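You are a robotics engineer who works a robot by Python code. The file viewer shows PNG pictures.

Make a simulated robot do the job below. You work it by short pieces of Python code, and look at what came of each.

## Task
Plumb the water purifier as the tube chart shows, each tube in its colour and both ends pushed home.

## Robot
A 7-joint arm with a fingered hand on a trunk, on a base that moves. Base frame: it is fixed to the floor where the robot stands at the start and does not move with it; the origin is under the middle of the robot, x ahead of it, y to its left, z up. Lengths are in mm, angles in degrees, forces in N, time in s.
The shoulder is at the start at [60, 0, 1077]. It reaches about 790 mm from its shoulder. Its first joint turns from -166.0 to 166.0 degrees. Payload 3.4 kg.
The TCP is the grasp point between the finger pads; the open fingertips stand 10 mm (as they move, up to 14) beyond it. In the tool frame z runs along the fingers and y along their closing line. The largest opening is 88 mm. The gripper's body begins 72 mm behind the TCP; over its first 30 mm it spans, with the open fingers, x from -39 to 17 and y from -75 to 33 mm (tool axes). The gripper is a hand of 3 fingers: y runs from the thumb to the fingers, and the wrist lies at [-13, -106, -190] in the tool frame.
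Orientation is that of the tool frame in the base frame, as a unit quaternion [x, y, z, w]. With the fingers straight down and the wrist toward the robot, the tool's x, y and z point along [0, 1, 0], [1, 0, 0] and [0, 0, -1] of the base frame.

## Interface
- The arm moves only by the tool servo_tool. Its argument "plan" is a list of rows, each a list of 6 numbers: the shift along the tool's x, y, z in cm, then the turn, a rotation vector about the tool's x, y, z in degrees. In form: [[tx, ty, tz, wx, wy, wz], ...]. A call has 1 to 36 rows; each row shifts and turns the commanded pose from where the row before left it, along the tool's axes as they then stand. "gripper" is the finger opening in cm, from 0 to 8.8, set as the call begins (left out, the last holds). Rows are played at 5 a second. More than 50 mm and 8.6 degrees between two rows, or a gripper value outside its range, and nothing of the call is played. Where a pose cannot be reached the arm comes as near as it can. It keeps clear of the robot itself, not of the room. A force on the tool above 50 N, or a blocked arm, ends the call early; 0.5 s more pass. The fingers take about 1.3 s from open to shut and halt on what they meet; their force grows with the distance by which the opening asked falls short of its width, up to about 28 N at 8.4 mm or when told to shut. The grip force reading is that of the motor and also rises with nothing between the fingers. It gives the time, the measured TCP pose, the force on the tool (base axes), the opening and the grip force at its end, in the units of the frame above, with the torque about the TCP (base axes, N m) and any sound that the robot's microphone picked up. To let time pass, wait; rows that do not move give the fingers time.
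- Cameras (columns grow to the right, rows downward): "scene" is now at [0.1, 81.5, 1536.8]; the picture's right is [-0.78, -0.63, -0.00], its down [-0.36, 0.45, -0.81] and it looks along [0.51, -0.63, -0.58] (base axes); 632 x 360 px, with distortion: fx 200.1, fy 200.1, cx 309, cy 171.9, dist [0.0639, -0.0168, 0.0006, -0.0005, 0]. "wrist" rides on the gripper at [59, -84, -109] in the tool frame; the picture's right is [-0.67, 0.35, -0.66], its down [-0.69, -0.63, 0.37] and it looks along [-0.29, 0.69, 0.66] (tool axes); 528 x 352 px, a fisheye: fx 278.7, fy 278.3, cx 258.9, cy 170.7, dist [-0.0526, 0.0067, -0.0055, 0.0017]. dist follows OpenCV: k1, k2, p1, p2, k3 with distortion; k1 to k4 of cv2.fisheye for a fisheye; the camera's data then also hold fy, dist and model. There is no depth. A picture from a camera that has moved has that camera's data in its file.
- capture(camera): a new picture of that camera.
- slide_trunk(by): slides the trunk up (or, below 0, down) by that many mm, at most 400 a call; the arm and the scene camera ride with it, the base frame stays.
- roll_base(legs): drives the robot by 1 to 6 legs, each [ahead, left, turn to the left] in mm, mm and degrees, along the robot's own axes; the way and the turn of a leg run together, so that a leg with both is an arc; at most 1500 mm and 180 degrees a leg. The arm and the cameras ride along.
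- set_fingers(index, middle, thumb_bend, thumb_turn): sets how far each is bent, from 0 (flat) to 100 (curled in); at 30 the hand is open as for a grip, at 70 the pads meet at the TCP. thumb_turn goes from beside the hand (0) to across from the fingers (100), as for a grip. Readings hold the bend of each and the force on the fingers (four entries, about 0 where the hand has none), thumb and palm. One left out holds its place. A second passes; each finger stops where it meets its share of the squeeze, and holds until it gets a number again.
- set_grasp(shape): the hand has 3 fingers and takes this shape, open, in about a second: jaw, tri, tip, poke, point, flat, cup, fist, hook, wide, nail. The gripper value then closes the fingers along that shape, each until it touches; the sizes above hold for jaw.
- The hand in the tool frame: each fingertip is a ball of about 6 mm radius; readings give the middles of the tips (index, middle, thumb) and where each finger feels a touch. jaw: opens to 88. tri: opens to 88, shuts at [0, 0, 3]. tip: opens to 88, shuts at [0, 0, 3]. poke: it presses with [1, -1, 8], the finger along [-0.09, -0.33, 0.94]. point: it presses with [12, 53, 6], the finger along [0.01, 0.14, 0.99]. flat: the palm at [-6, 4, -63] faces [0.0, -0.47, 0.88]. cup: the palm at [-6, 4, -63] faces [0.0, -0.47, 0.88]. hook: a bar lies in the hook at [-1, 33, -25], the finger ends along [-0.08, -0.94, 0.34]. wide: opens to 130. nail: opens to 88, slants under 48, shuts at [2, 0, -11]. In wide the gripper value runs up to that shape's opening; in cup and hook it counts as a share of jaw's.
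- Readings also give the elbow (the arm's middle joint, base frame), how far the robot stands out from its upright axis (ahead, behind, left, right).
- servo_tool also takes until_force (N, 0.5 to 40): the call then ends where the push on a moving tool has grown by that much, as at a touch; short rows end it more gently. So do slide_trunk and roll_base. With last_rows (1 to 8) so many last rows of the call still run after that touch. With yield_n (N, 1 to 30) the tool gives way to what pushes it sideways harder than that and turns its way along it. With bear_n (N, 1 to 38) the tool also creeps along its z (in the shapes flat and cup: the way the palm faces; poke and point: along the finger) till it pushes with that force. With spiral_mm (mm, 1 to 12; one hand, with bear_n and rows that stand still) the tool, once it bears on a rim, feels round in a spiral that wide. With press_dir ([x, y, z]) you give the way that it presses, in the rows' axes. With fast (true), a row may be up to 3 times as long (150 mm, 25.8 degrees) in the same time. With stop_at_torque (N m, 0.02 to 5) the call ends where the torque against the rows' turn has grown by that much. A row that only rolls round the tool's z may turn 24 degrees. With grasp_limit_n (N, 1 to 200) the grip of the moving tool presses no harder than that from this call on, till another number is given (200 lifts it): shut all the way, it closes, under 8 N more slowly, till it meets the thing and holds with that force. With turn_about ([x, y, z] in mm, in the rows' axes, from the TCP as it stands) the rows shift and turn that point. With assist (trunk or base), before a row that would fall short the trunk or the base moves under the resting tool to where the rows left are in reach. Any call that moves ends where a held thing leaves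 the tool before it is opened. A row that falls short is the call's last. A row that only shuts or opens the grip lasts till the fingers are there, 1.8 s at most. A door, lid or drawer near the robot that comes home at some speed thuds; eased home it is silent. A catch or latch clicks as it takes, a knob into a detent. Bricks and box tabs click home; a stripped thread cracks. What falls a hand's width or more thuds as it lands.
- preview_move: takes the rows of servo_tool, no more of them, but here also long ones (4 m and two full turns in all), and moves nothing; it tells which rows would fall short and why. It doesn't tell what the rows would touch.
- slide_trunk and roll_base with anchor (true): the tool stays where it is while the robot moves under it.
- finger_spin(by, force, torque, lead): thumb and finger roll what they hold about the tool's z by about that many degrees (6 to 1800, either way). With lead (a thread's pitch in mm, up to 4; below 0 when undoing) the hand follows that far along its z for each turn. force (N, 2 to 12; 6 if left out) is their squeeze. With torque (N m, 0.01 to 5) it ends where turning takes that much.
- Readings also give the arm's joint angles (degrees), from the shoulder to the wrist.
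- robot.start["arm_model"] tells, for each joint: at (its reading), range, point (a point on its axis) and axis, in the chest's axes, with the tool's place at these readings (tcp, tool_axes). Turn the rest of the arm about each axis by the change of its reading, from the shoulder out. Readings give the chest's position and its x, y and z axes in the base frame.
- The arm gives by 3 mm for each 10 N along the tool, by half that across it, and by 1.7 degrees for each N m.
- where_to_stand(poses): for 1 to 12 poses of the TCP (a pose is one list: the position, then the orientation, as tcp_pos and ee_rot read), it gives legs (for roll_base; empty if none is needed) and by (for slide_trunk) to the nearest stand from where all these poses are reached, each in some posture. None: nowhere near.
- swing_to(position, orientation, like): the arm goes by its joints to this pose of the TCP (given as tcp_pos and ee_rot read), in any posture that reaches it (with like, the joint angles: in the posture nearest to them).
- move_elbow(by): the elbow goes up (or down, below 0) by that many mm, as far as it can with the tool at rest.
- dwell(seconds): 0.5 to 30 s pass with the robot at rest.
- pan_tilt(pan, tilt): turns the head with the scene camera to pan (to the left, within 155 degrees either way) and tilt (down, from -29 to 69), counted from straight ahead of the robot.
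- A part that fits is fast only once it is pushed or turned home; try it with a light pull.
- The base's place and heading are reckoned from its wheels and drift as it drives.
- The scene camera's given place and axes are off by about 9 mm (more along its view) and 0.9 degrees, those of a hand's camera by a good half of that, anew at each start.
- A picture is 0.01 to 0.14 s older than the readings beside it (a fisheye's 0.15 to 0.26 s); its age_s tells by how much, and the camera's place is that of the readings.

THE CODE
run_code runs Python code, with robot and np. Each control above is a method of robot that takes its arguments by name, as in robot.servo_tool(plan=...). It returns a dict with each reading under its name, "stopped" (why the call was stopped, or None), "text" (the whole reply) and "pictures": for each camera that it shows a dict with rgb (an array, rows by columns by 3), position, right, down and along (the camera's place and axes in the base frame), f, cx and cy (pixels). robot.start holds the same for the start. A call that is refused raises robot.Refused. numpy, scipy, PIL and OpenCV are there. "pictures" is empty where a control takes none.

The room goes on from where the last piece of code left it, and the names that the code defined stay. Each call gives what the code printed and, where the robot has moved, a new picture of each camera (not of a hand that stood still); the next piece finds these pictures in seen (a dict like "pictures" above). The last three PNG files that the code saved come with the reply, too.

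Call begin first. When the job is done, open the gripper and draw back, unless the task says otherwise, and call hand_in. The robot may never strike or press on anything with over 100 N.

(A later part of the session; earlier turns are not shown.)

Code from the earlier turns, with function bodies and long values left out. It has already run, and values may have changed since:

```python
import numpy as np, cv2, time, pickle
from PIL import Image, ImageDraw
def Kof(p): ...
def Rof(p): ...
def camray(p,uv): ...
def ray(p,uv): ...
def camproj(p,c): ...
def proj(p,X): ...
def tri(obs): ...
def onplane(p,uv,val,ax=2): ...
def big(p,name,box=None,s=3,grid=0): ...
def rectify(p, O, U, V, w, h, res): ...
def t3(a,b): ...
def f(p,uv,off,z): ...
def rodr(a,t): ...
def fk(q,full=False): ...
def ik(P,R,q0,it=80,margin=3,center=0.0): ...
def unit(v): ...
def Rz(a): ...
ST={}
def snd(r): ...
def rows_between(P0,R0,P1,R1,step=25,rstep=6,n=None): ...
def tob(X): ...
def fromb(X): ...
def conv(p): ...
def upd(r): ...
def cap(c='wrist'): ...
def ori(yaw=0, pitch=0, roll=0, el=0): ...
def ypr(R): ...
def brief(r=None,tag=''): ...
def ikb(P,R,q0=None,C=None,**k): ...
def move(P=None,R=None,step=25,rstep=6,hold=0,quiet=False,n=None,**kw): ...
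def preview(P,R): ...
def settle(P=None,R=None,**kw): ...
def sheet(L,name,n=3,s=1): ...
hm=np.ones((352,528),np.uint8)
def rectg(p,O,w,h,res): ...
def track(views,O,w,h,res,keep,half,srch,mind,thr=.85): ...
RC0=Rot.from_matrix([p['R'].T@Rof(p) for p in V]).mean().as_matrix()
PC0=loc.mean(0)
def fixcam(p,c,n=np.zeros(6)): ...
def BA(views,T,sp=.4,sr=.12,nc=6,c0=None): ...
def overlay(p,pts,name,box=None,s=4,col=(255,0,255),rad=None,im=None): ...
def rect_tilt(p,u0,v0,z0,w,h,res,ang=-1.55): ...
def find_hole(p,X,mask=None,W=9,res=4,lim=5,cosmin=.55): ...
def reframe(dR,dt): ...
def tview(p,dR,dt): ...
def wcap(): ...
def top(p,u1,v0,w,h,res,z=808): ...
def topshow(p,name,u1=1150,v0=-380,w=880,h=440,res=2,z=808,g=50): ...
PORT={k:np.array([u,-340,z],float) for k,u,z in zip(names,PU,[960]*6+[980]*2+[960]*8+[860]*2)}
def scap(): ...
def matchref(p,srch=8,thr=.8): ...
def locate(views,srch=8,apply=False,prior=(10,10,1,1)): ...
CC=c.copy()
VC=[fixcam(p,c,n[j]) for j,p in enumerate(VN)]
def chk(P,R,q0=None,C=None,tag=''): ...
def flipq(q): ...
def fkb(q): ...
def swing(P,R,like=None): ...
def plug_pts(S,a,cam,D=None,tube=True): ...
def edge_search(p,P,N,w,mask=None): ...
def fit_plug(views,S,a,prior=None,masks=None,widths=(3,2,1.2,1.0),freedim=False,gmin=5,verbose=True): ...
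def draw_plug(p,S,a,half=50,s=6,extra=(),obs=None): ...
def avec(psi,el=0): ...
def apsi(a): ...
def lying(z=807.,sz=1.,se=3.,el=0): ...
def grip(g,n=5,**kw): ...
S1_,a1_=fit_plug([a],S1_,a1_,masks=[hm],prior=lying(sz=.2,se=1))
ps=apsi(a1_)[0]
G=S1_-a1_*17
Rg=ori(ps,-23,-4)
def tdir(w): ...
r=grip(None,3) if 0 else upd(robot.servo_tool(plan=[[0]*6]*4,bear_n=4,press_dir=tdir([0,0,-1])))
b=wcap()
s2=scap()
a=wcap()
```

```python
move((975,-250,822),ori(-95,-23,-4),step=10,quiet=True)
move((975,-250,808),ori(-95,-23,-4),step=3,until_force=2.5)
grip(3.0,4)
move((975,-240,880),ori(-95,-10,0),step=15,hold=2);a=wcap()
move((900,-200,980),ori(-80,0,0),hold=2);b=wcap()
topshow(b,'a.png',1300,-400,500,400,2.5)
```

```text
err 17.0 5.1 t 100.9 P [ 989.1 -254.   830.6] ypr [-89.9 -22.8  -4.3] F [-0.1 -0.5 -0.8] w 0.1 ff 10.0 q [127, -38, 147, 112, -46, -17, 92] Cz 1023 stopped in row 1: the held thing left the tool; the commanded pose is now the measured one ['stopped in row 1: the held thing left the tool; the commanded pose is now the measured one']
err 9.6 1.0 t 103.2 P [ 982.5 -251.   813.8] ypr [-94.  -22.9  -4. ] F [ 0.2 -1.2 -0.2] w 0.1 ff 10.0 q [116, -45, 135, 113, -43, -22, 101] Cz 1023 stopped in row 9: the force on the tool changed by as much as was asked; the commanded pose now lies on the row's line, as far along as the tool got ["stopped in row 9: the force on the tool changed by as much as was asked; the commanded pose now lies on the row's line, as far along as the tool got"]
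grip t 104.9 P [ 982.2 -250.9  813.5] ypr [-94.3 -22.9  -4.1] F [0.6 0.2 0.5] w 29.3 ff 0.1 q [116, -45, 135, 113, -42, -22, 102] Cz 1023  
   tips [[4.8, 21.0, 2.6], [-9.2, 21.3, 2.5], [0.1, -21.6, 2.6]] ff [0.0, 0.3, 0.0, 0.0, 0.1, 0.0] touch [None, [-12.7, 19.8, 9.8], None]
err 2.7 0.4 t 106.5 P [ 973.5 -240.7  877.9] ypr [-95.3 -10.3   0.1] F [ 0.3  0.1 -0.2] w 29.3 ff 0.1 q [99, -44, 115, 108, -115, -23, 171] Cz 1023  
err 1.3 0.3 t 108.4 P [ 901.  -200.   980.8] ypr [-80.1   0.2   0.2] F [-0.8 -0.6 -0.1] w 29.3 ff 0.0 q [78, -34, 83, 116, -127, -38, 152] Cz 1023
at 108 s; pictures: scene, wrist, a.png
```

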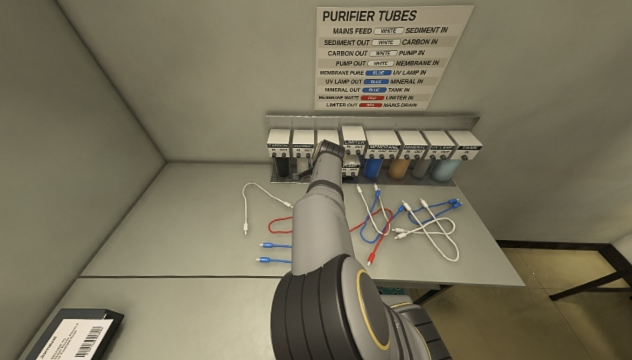

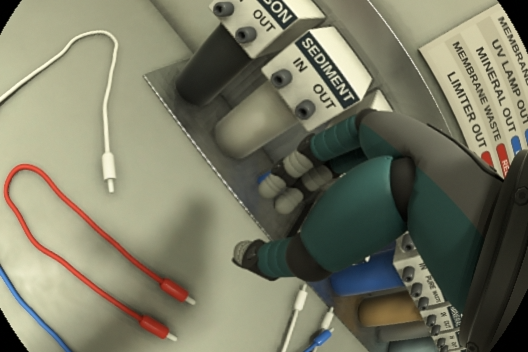

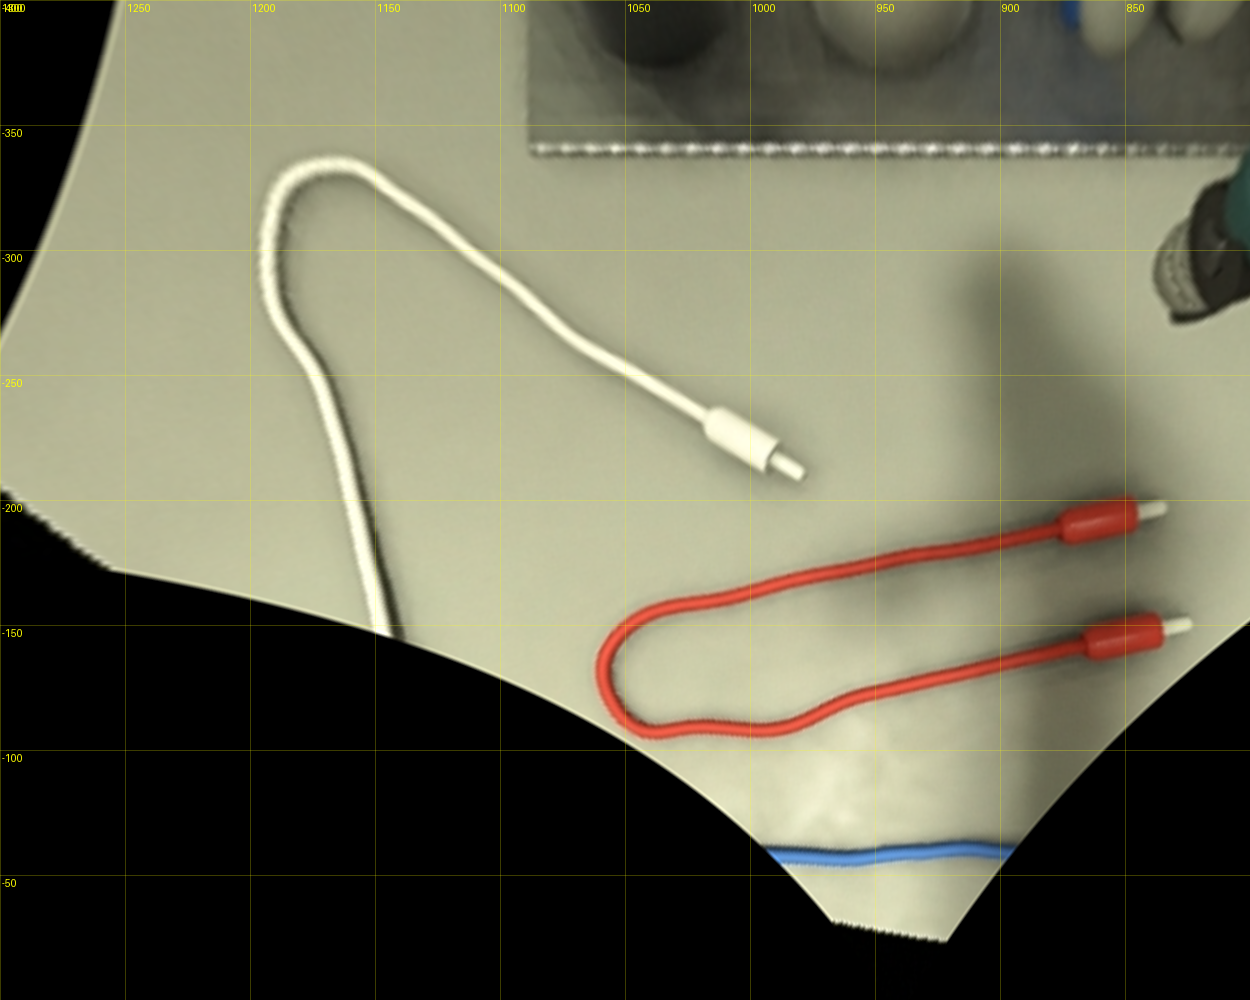

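```python
def simswing(q1,q0=None):
    q0=ST['q'] if q0 is None else q0;T=[]
    for s_ in np.linspace(0,1,21):
        p_,R_,W=fkb(q0+(q1-q0)*s_);T.append(np.r_[p_,W[5],W[3]])
    T=np.array(T);print('tcp',T[:,:3].min(0).round(),T[:,:3].max(0).round(),'wrist',T[:,3:6].min(0).round(),T[:,3:6].max(0).round(),'elbow',T[:,6:].min(0).round(),T[:,6:].max(0).round())
r=upd(robot.slide_trunk(by=85));brief()
Pn=np.array([850,-170,1060.]);Rn=ori(-50,0,0)
qn=chk(Pn,Rn,np.array([40,40,60,110,0,30,-50.]));simswing(qn)
```

```text
t 110.0 P [ 901.6 -198.5 1064.9] ypr [-80.1   0.2   0.2] F [-0.7 -0.2  0.2] w 29.3 ff 0.1 q [78, -34, 83, 116, -128, -37, 153] Cz 1107  
 q [ 92  23 106 123  -8  30 -24] e 0.0 elbow [ 651.  172. 1352.] wrist [ 772.  -97. 1250.] ext 334
tcp [ 824. -277. 1058.] [ 914. -170. 1109.] wrist [ 772. -110. 1239.] [ 870.  -97. 1256.] elbow [ 651.  168. 1327.] [ 887.  204. 1368.]
at 110 s; pictures: scene, wrist
```

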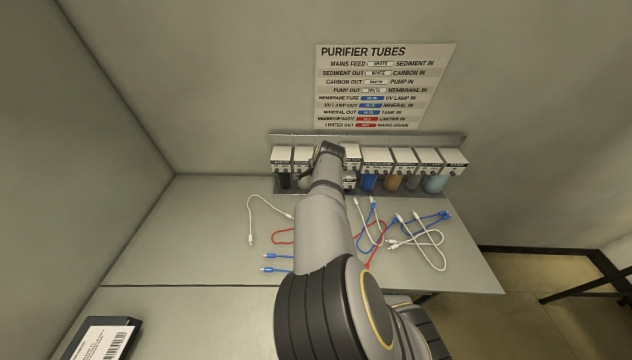

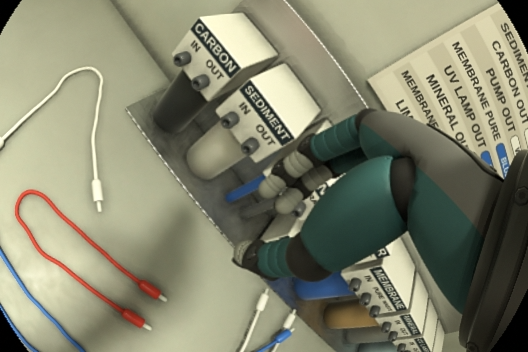

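```python
Pn=np.array([850,-190,1000.]);Rn=ori(-40,0,0)
qn,e=ikb(Pn,Rn,np.array([55,55,80,110,-10,30,-60.]));print(qn,e);simswing(qn)
swing(Pn,Rn,qn)
L=[]
for sh in ['tri','tip','nail','jaw']:
    upd(robot.set_grasp(shape=sh))
    for g in (3.0,1.4):
        r=upd(robot.servo_tool(plan=[[0]*6]*6,gripper=g));print(sh,g,r['gripper_width'],r['bend'],r['fingertips']);L.append(cap()['rgb'][120:300,200:420])
sheet(L,'a.png',n=4,s=2.2)
```

```text
[ 66.6   29.26  77.67 120.4   -6.23  25.02 -41.38] 0.028137798028739263
tcp [ 816. -286. 1000.] [ 916. -190. 1137.] wrist [ 761. -132. 1190.] [ 870. -100. 1262.] elbow [ 635.  117. 1327.] [ 887.  204. 1368.]
swing t 113.5 P [ 849.6 -190.  1000.1] ypr [-39.9   0.   -0.1] F [-0.3  0.3  1. ] w 29.3 ff 0.0 q [66, 30, 77, 120, -8, 25, -40] Cz 1108  
tri 3.0 31.0 [57.0, 56.0, 55.0, 100.0] [[7.6, 20.2, 3.5], [-7.0, 20.5, 2.7], [-0.2, -21.4, 1.9]]
tri 1.4 12.7 [63.0, 64.0, 64.0, 100.0] [[6.9, 12.8, 3.9], [-7.0, 13.5, 3.3], [0.1, -13.0, 2.4]]
tip 3.0 29.1 [56.0, 93.0, 56.0, 100.0] [[0.2, 20.6, 4.0], [-8.4, -2.9, -40.2], [0.5, -20.5, 2.3]]
tip 1.4 16.4 [64.0, 93.0, 63.0, 100.0] [[0.6, 12.9, 3.3], [-7.6, -3.1, -38.4], [0.3, -14.3, 2.3]]
nail 3.0 30.1 [67.0, 93.0, 47.0, 100.0] [[1.1, 21.0, -10.5], [-7.3, -3.2, -39.4], [1.1, -22.3, -11.4]]
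nail 1.4 13.9 [72.0, 93.0, 50.0, 100.0] [[1.9, 13.0, -10.3], [-6.6, -3.0, -39.0], [2.0, -14.8, -10.8]]
jaw 3.0 30.5 [56.0, 56.0, 56.0, 100.0] [[4.8, 20.8, 3.4], [-8.9, 21.1, 3.7], [0.2, -22.1, 1.6]]
jaw 1.4 14.6 [64.0, 64.0, 63.0, 100.0] [[4.5, 13.1, 2.3], [-9.6, 12.9, 3.2], [0.2, -13.3, 2.7]]
at 136 s; pictures: scene, wrist, a.png
```

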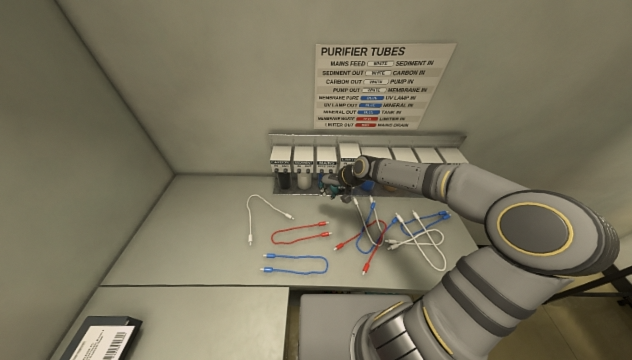

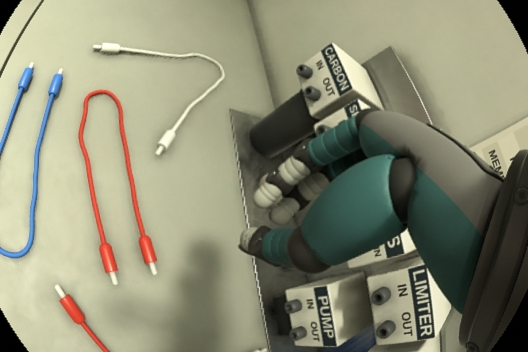

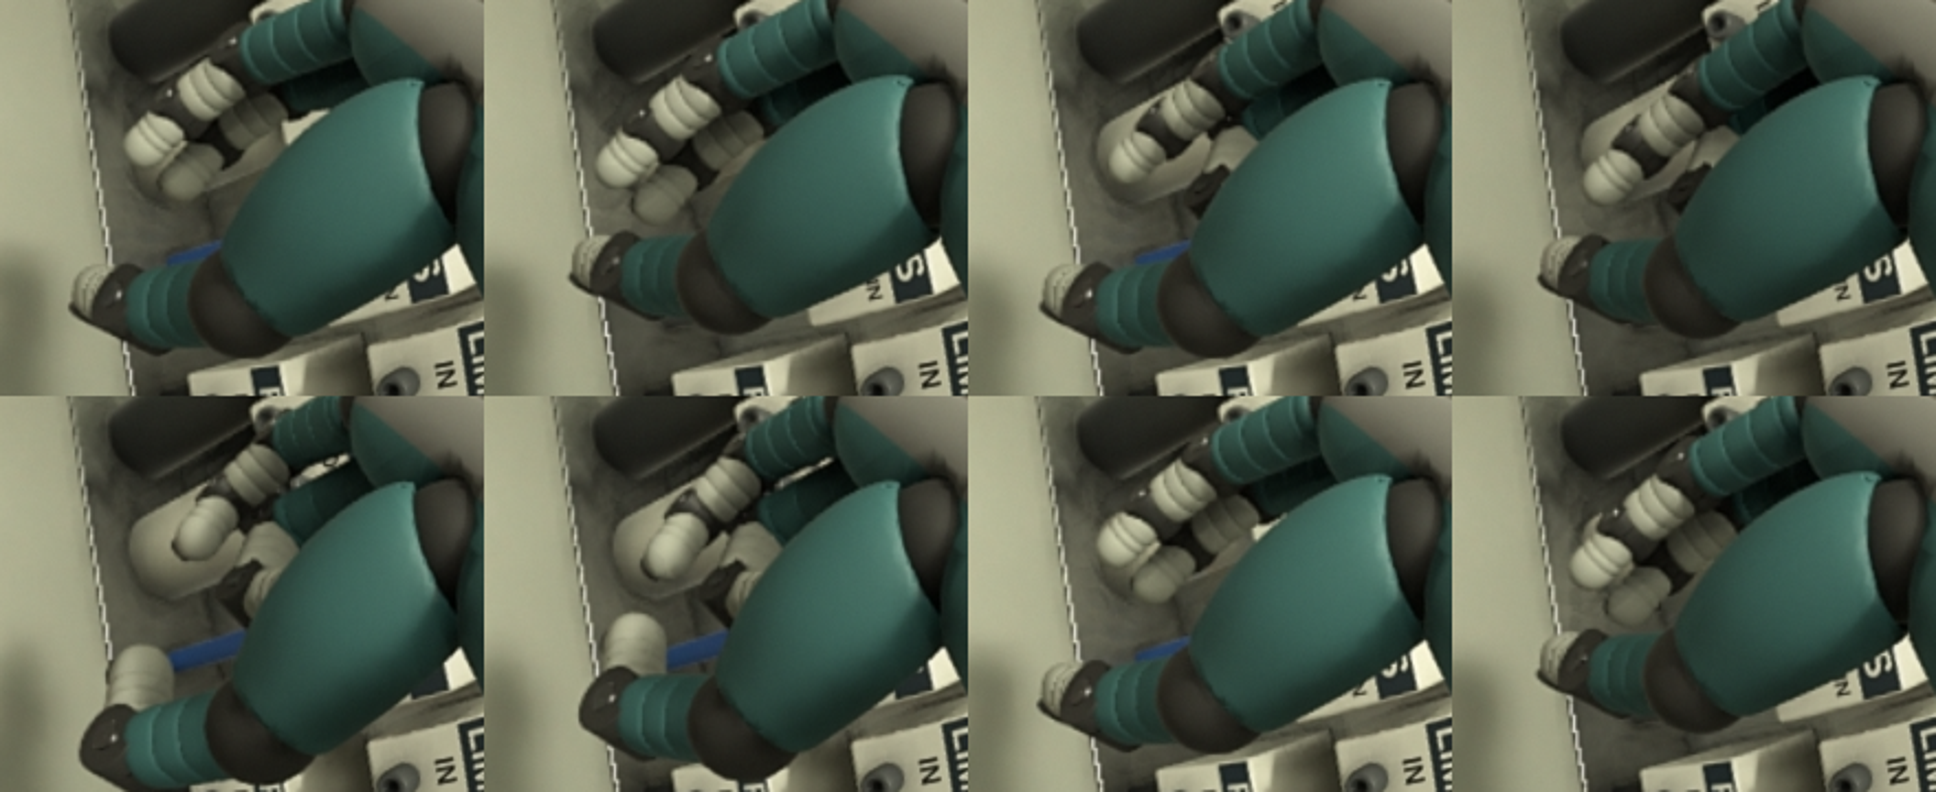

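```python
upd(robot.set_grasp(shape='tri'));upd(robot.servo_tool(plan=[[0]*6]*2,gripper=3.0))
def hover(S,psi,pitch=0,roll=0,back=13,h=55,off=(0,0,0),g=3.0):
    R=ori(psi,pitch,roll);G=np.array(S,float)-avec(psi)*back
    settle(G+[0,0,h]+np.array(off),R,gripper=g);return wcap()
a=hover((993,-218,807),-118,h=50,off=(8,12,0))
S1_,a1_=fit_plug([a],(993,-218,807),avec(-118),masks=[hm],prior=lying(sz=.2,se=1));print(apsi(a1_))
big(draw_plug(a,S1_,a1_,half=70),'a.png',s=1)
```

```text
t 142.1 P [1012.9 -211.5  856.7] ypr [-117.8   -0.     0.3] F [ 0.1  0.2 -0.2] w 31.3 ff 0.1 q [-75, 58, -43, 92, -2, 32, 81] Cz 1108  
fit S [ 990.74 -217.77  807.  ] a [-0.857, 0.515, -0.0] n [[15, 0, 1, 0]] rms 0.62 
(np.float64(-120.99529568311327), np.float64(-0.0020866411726498937))
at 142 s; pictures: scene, wrist, a.png
```

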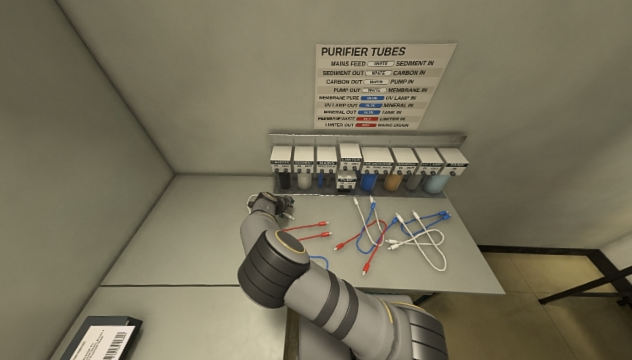

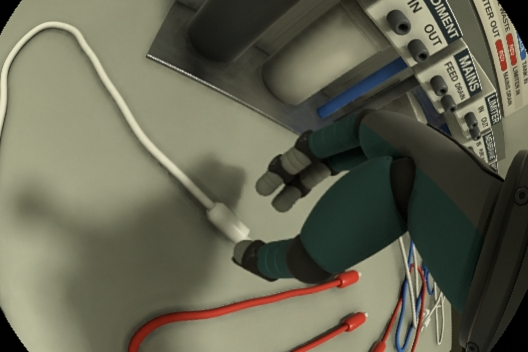

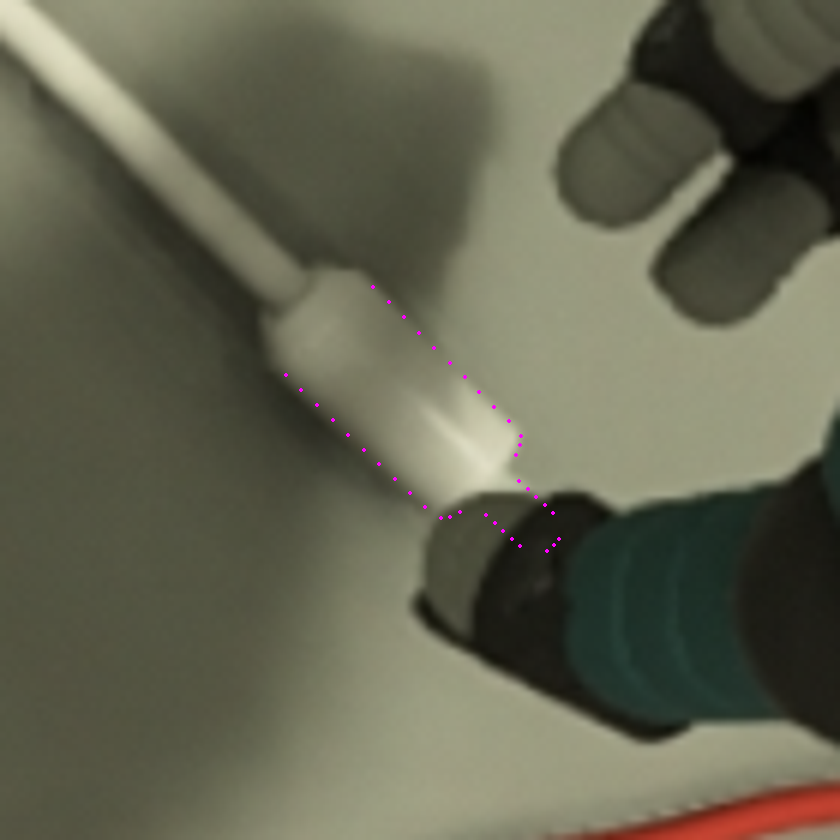

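```python
def descend(S,a,pitch=0,roll=0,back=13.5,g=2.8,press=4,h=20):
    ps=apsi(a)[0];R=ori(ps,pitch,roll);G=np.array(S,float)-unit(a)*back
    settle(G+[0,0,h],R,gripper=g)
    move([G[0],G[1],803],R,step=3,until_force=3,quiet=True)
    r=upd(robot.servo_tool(plan=[[0]*6]*4,bear_n=press,press_dir=tdir([0,0,-1])));brief(r,'down');print('   ',r['fingertips'],r['finger forces'],r.get('touch'))
    print('   plug in tool',((S-ST['P'])@ST['R']).round(1),(a@ST['R']).round(3))
descend(S1_,a1_)
a=wcap()
grip(0,6,grasp_limit_n=15,bear_n=4,press_dir=tdir([0,0,-1]));b=wcap()
move(ST['P']+[0,0,25],step=6,hold=2);grip(0,10);c_=wcap()
sheet([p['rgb'][130:310,170:380] for p in (a,b,c_)],'a.png',n=3,s=3)
```

```text
t 144.3 P [1003.9 -224.9  826.4] ypr [-121.    -0.2   -0.4] F [-0.4 -0.2 -0.7] w 26.4 ff 0.1 q [-72, 64, -42, 88, 0, 31, 84] Cz 1108  
err 8.1 0.1 t 146.3 P [1000.8 -224.8  811. ] ypr [-121.1   -0.    -0.1] F [-0.2 -0.1 -0.1] w 26.5 ff 0.2 q [-71, 66, -42, 87, 0, 30, 85] Cz 1108 stopped in row 7: the force on the tool changed by as much as was asked; the commanded pose now lies on the row's line, as far along as the tool got ["stopped in row 7: the force on the tool changed by as much as was asked; the commanded pose now lies on the row's line, as far along as the tool got"]
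down t 147.6 P [1002.5 -224.1  810.2] ypr [-121.1   -0.1    0. ] F [-0.2 -1.1  3.3] w 28.6 ff 0.0 q [-71, 66, -41, 87, 1, 30, 85] Cz 1108  
    [[6.6, 19.8, 3.4], [-7.6, 20.9, 2.9], [-0.3, -21.1, 3.0]] [0.0, 0.1, 0.0, 0.0, 3.2, 0.1] [None, None, [3.9, -22.2, 10.2]]
   plug in tool [-13.4   0.6   3.2] [-1.  0. -0.]
grip t 149.2 P [1002.7 -224.   810.4] ypr [-121.    -0.1    0. ] F [0.2 0.2 4.3] w 7.6 ff 15.2 q [-71, 66, -41, 87, 1, 30, 85] Cz 1108  
   tips [[7.7, 9.2, 2.9], [-7.5, 8.3, 2.9], [0.2, -13.1, 3.2]] ff [7.7, 7.1, 0.0, 0.1, 18.6, 0.0] touch [[7.7, 5.2, 2.6], [-7.3, 4.8, 2.9], [1.0, -11.0, 3.8]]
err 2.5 0.2 t 150.7 P [1001.9 -226.3  835.8] ypr [-121.1   -0.    -0.1] F [-0.2 -0.2  0.3] w 7.0 ff 15.0 q [-72, 62, -42, 89, 0, 31, 83] Cz 1108  
grip t 152.8 P [1001.9 -226.   835.9] ypr [-121.1   -0.    -0.1] F [ 0.4  0.5 -0.1] w 7.0 ff 14.8 q [-72, 62, -42, 89, 0, 31, 83] Cz 1108  
   tips [[7.9, 9.2, 3.7], [-7.5, 8.3, 2.9], [0.2, -13.1, 3.2]] ff [7.5, 7.3, 0.0, 0.0, 14.8, 0.0] touch [[8.5, 4.7, 3.1], [-7.3, 5.3, 3.2], [-0.3, -8.7, 3.0]]
at 153 s; pictures: scene, wrist, a.png
```

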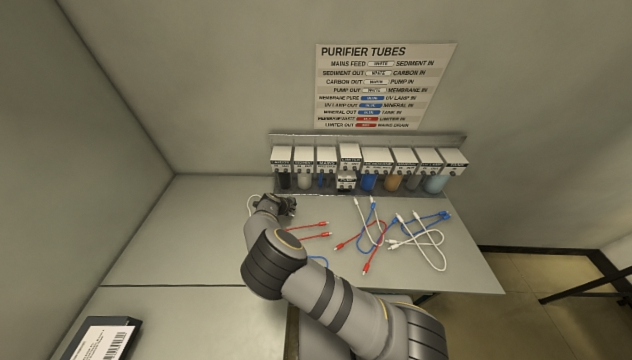

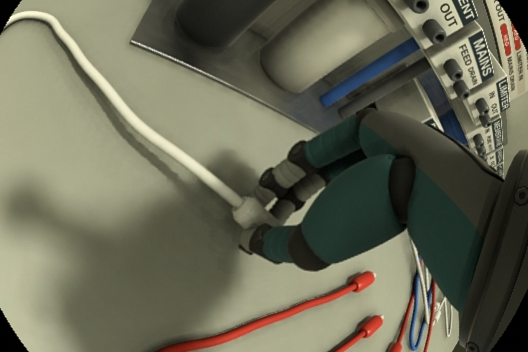

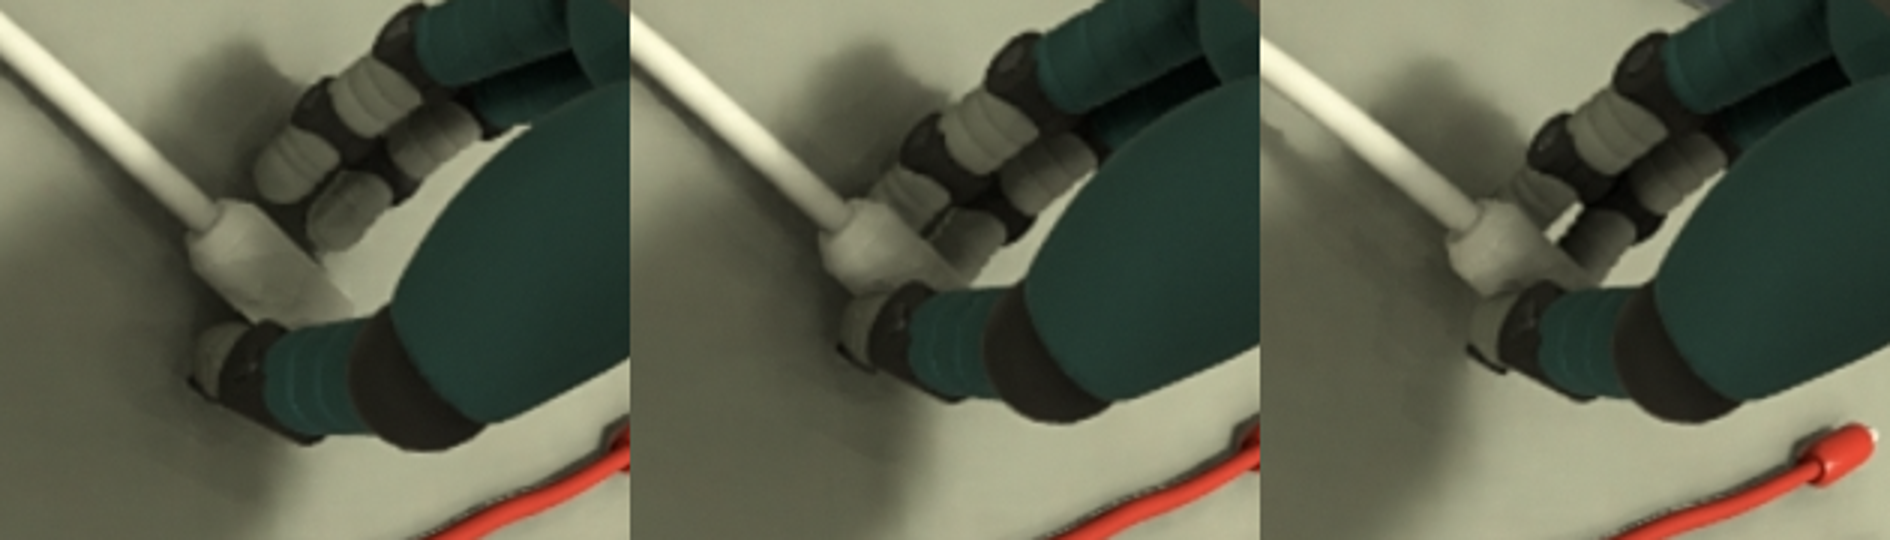

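```python
move((1010,-225,900),step=10);L=[wcap()]
move((1010,-215,970),ori(-100),step=10,hold=3);L.append(wcap());grip(0,3);s1=scap()
sheet(L,'a.png',n=2,s=1.7);big(s1,'b.png',(170,130,420,290),s=5)
```

```text
err 1.9 0.1 t 154.6 P [1009.8 -223.1  899.7] ypr [-121.    -0.    -0.1] F [ 0.3  0.1 -0.1] w 7.0 ff 14.9 q [-74, 54, -45, 90, -2, 38, 80] Cz 1108  
err 1.2 0.3 t 157.2 P [1009.1 -215.7  970.2] ypr [-100.2    0.1   -0.1] F [ 0.1 -0.5 -0.1] w 7.0 ff 15.3 q [-75, 35, -44, 100, -10, 29, 61] Cz 1108  
grip t 158.2 P [1009.1 -215.7  970.1] ypr [-100.2    0.1   -0.1] F [ 0.1  0.1 -0.9] w 7.0 ff 14.9 q [-75, 35, -44, 100, -10, 29, 61] Cz 1108  
   tips [[7.9, 9.2, 3.7], [-7.5, 8.3, 2.9], [0.2, -13.1, 3.2]] ff [7.4, 7.3, 0.1, 0.1, 14.7, 0.0] touch [[8.0, 4.9, 3.3], [-7.2, 4.7, 3.1], [-0.3, -9.1, 2.4]]
at 158 s; pictures: scene, wrist, a.png, b.png
```

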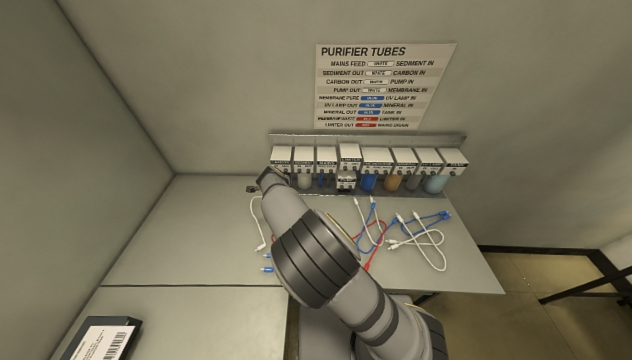

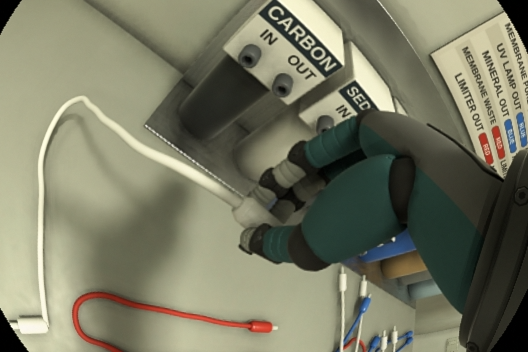

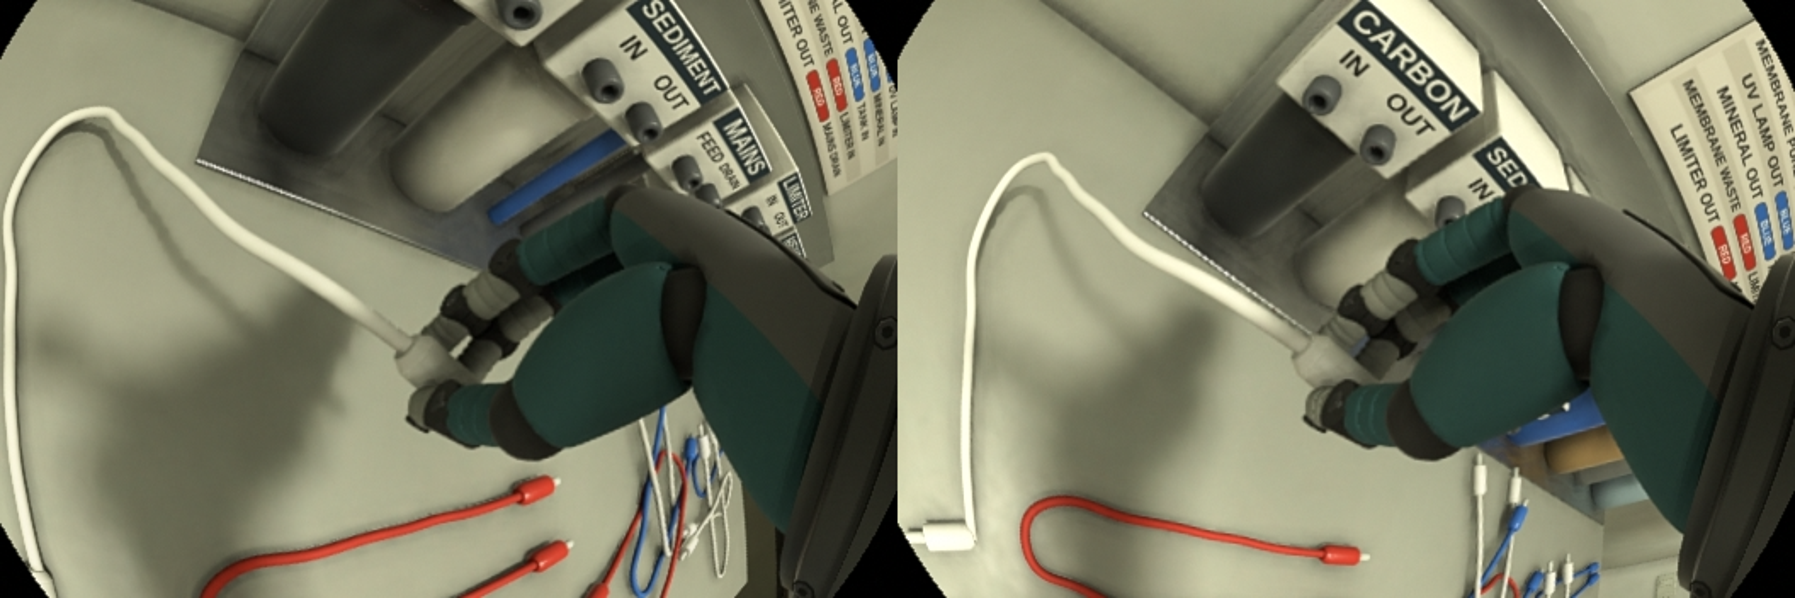

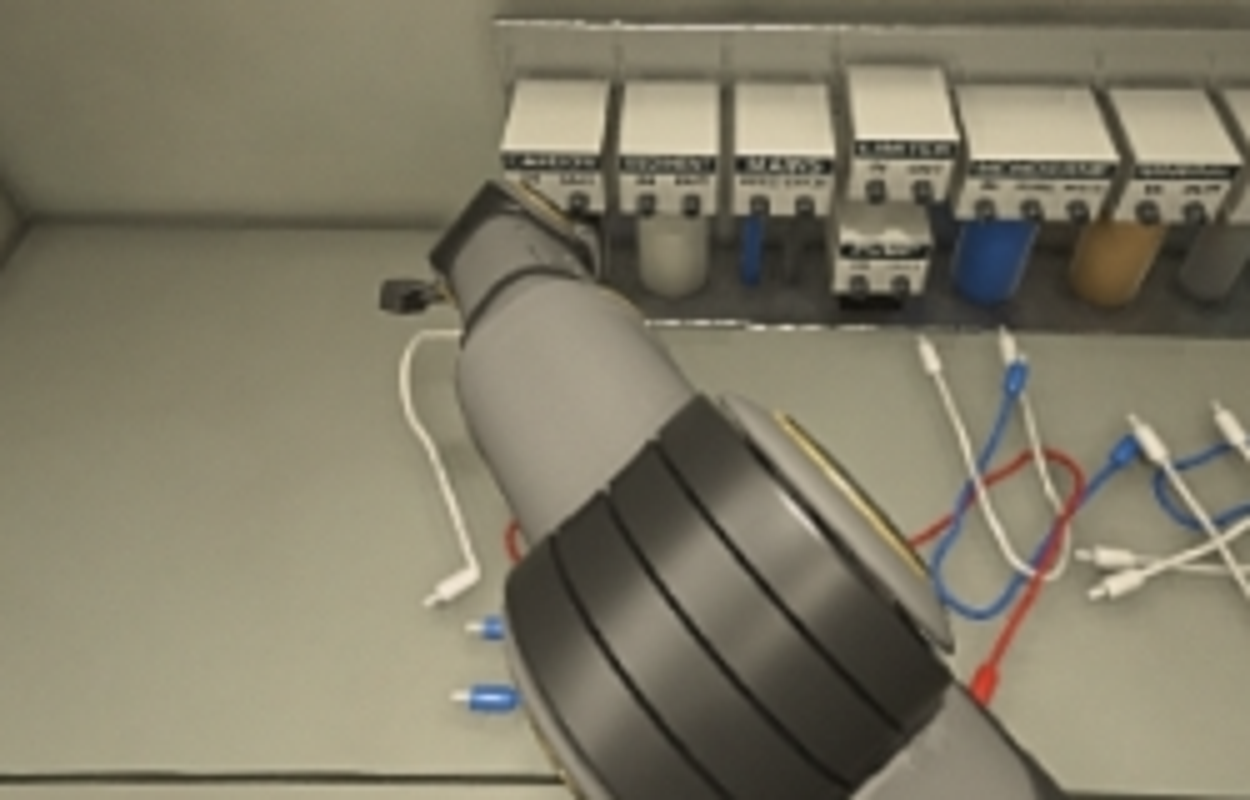

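```python
print(preview((985,-250,965),ori(-40)))
move((990,-245,965),ori(-45),step=12,rstep=5);s1=scap()
move((966,-280,963),ori(0),step=12,rstep=5,hold=3);a=wcap();grip(0,2);s2=scap()
big(a,'a.png',s=3);big(s2,'b.png',(170,130,420,290),s=5)
```

```text
every row is in reach
fingertips at the last pose, as now bent (base frame): [[960.0, -381.0, 960.0], [949.0, -391.0, 961.0], [940.0, -370.0, 961.0]]
err 1.9 0.2 t 163.0 P [ 991.4 -245.4  963.7] ypr [-44.8  -0.    0. ] F [ 0.5 -1.1 -0.5] w 7.0 ff 14.7 q [1, 31, 28, 100, 3, 18, -27] Cz 1109  
err 1.4 0.2 t 165.7 P [ 966.1 -281.3  963.1] ypr [-0.1 -0.1 -0.1] F [ 0.2  0.4 -1. ] w 7.4 ff 14.8 q [15, 58, 48, 68, -3, 56, -75] Cz 1109  
grip t 166.6 P [ 966.2 -281.3  963.1] ypr [-0.3 -0.1 -0.1] F [-0.7 -0.2 -0.2] w 6.8 ff 14.6 q [15, 58, 48, 68, -3, 55, -75] Cz 1109  
   tips [[6.8, 8.6, 4.2], [-7.4, 9.6, 3.7], [-0.3, -12.7, 2.9]] ff [8.3, 6.4, 0.0, 0.0, 14.8, 0.0] touch [[7.1, 5.8, 3.8], [-7.6, 5.5, 3.2], [-1.3, -9.1, 2.3]]
at 167 s; pictures: scene, wrist, a.png, b.png
```

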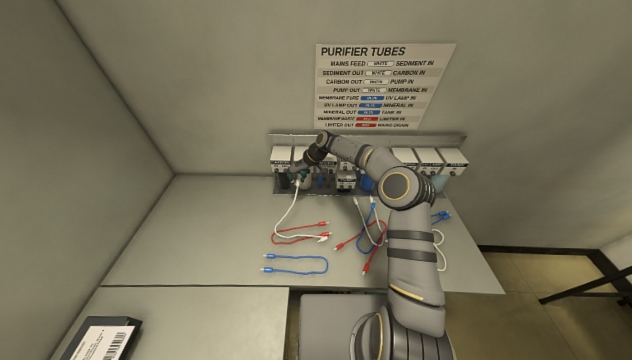

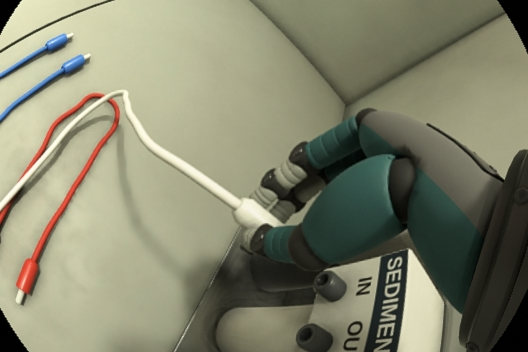

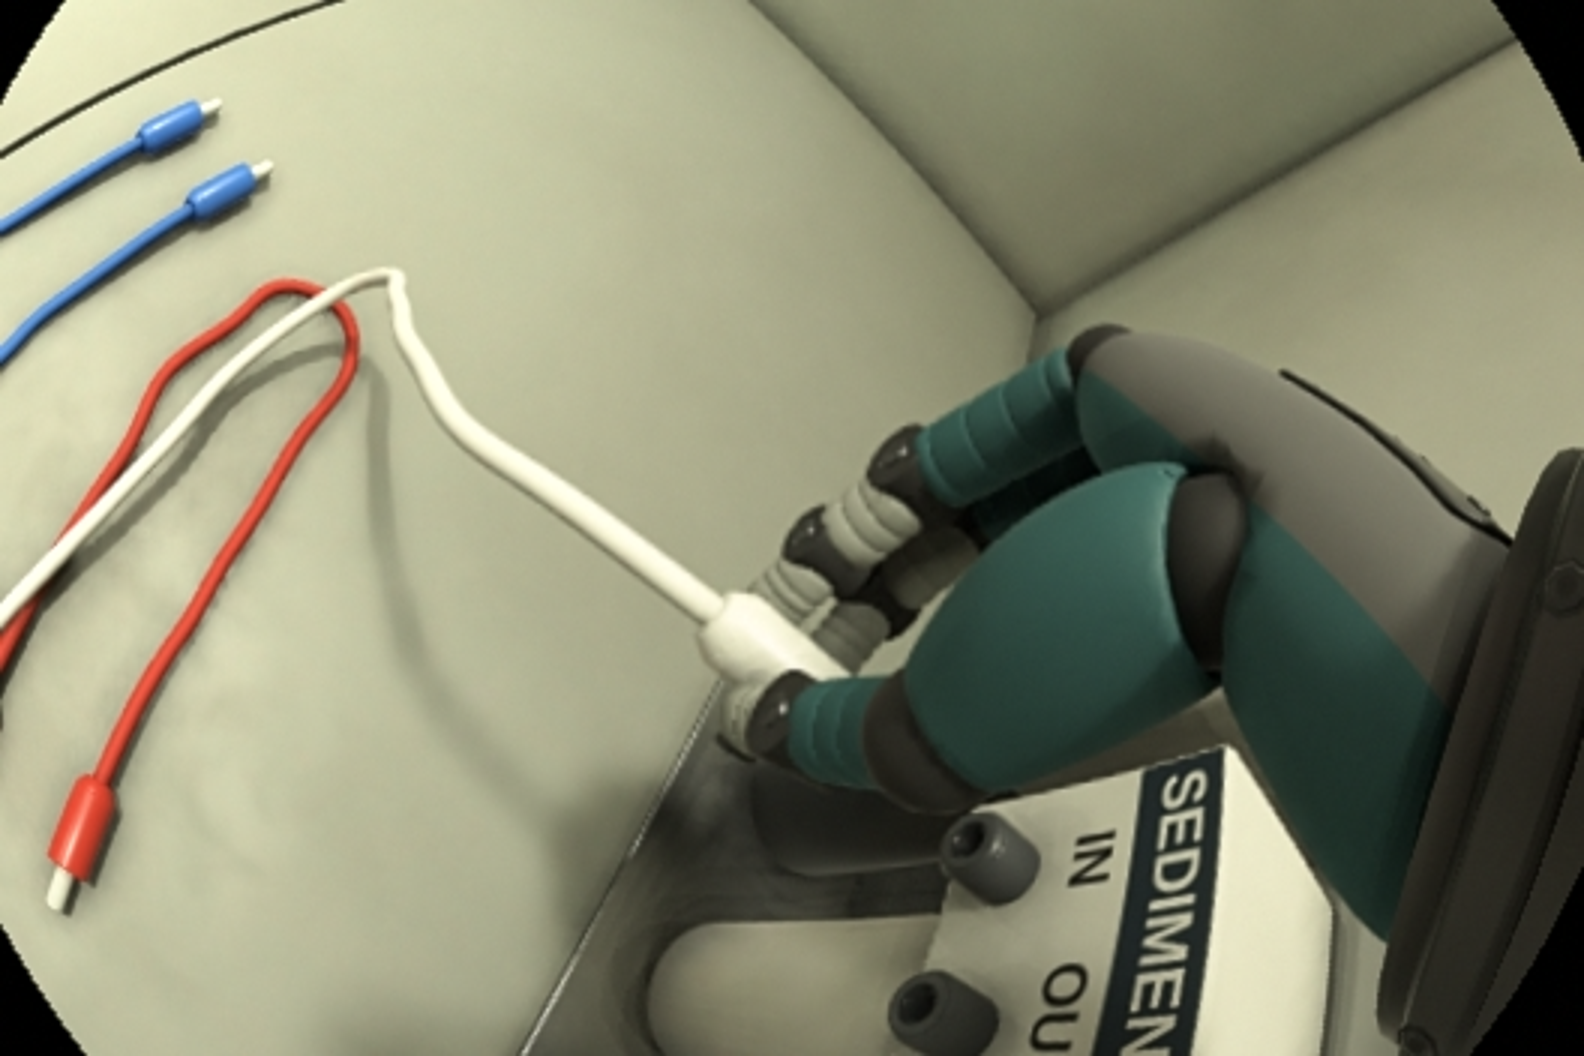

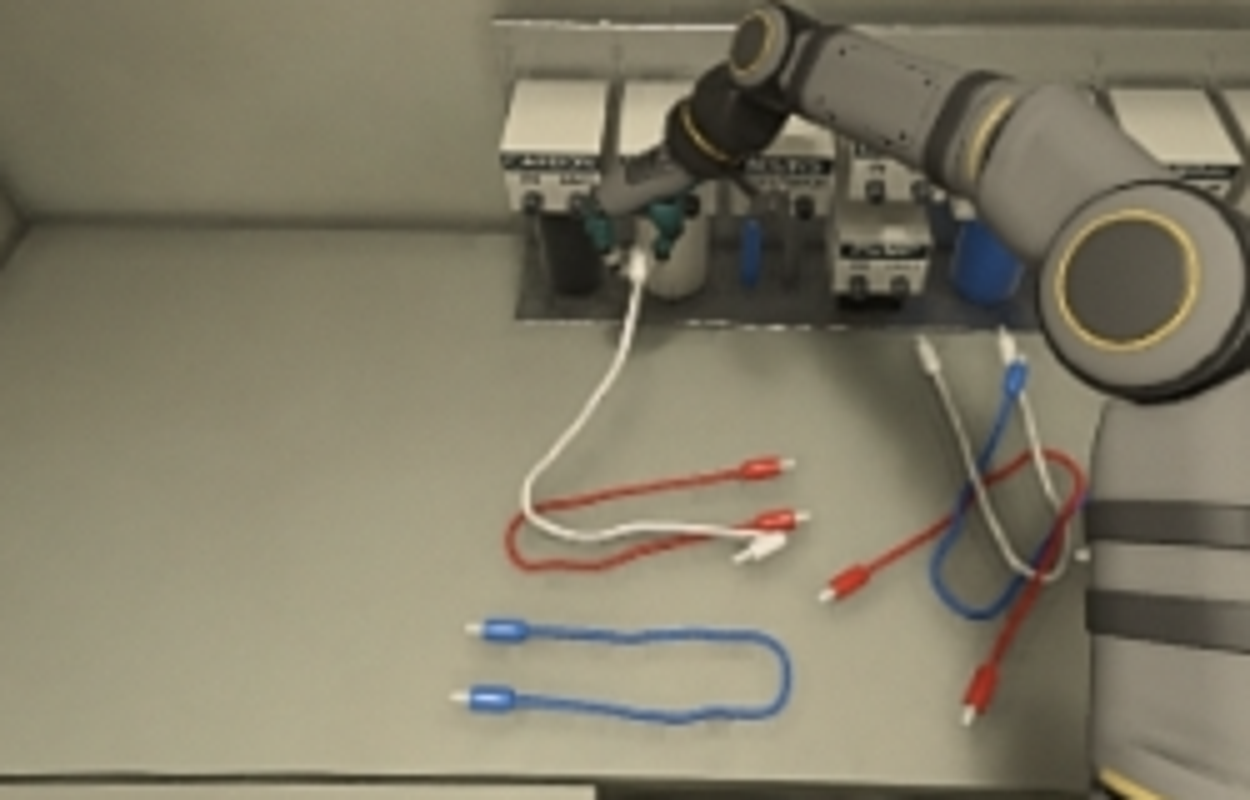

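```python
def toolview(p):
    q=dict(p);q['position']=PC0.copy();q['right'],q['down'],q['along']=RC0.T
    return fixcam(q,CC)
def rings(S,a,prof=((12.7,2.85),(0,2.85),(0,7.1),(-26.,7.1),(-30.,4.5)),n=24):
    e1=unit(np.cross(a,[0,0,1.]));e2=np.cross(a,e1);t=np.linspace(0,2*np.pi,n+1)
    return [S+a*s+r*(np.cos(t)[:,None]*e1+np.sin(t)[:,None]*e2) for s,r in prof]
def wire(p,S,a,half=45,s=8,c=None,extra=()):
    c=proj(p,S-a*12) if c is None else c;box=(int(c[0]-half),int(c[1]-half),int(c[0]+half),int(c[1]+half))
    im=Image.fromarray(p['rgb']).crop(box).resize((2*half*s,2*half*s),Image.BICUBIC);d=ImageDraw.Draw(im)
    T=lambda u:(u+.5-box[:2])*s
    for r in rings(S,a):
        for u in T(proj(p,r)):d.ellipse([u[0]-1,u[1]-1,u[0]+1,u[1]+1],fill=(255,0,255))
    P,N,K=plug_pts(S,a,p['position'])
    for u in T(proj(p,P[K<2])):d.ellipse([u[0]-1.5,u[1]-1.5,u[0]+1.5,u[1]+1.5],fill=(255,0,0))
    for X_ in extra:
        u=T(proj(p,np.array(X_,float)));d.line([u[0]-5,u[1],u[0]+5,u[1]],fill=(0,255,255));d.line([u[0],u[1]-5,u[0],u[1]+5],fill=(0,255,255))
    return np.array(im)
Sx=np.array([-13.4,-2.0,3.3]);ax=np.array([-1.,0,0])
S_,a_=fit_plug([VC[9]],(847,-196,807),avec(-78),prior=lying(sz=.2,se=1))
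sheet([wire(VC[9],S_,a_),wire(toolview(b),Sx,ax),wire(toolview(c_),Sx,ax),wire(toolview(a),Sx,ax)],'a.png',n=2)
for k in ['SED_IN','SED_OUT']:
    h=find_hole(a,PORT[k],mask=np.ones_like(hm),cosmin=.4);print(k,h and h[1]-PORT[k])
locate([a])
```

```text
fit S [ 847.51 -196.1   807.02] a [-0.977, -0.215, 0.003] n [[20, 10, 6, 3]] rms 0.64 
SED_IN [-0.01  0.   -0.35]
SED_OUT [-0.12  0.   -0.83]
locate [5] z [ 0.99 -0.09 -0.04 -0.04] sd [5.87 2.85 0.63 0.57] at tcp [ 0.57 -0.26 -0.04] med 0.07
at 167 s; pictures: a.png
```

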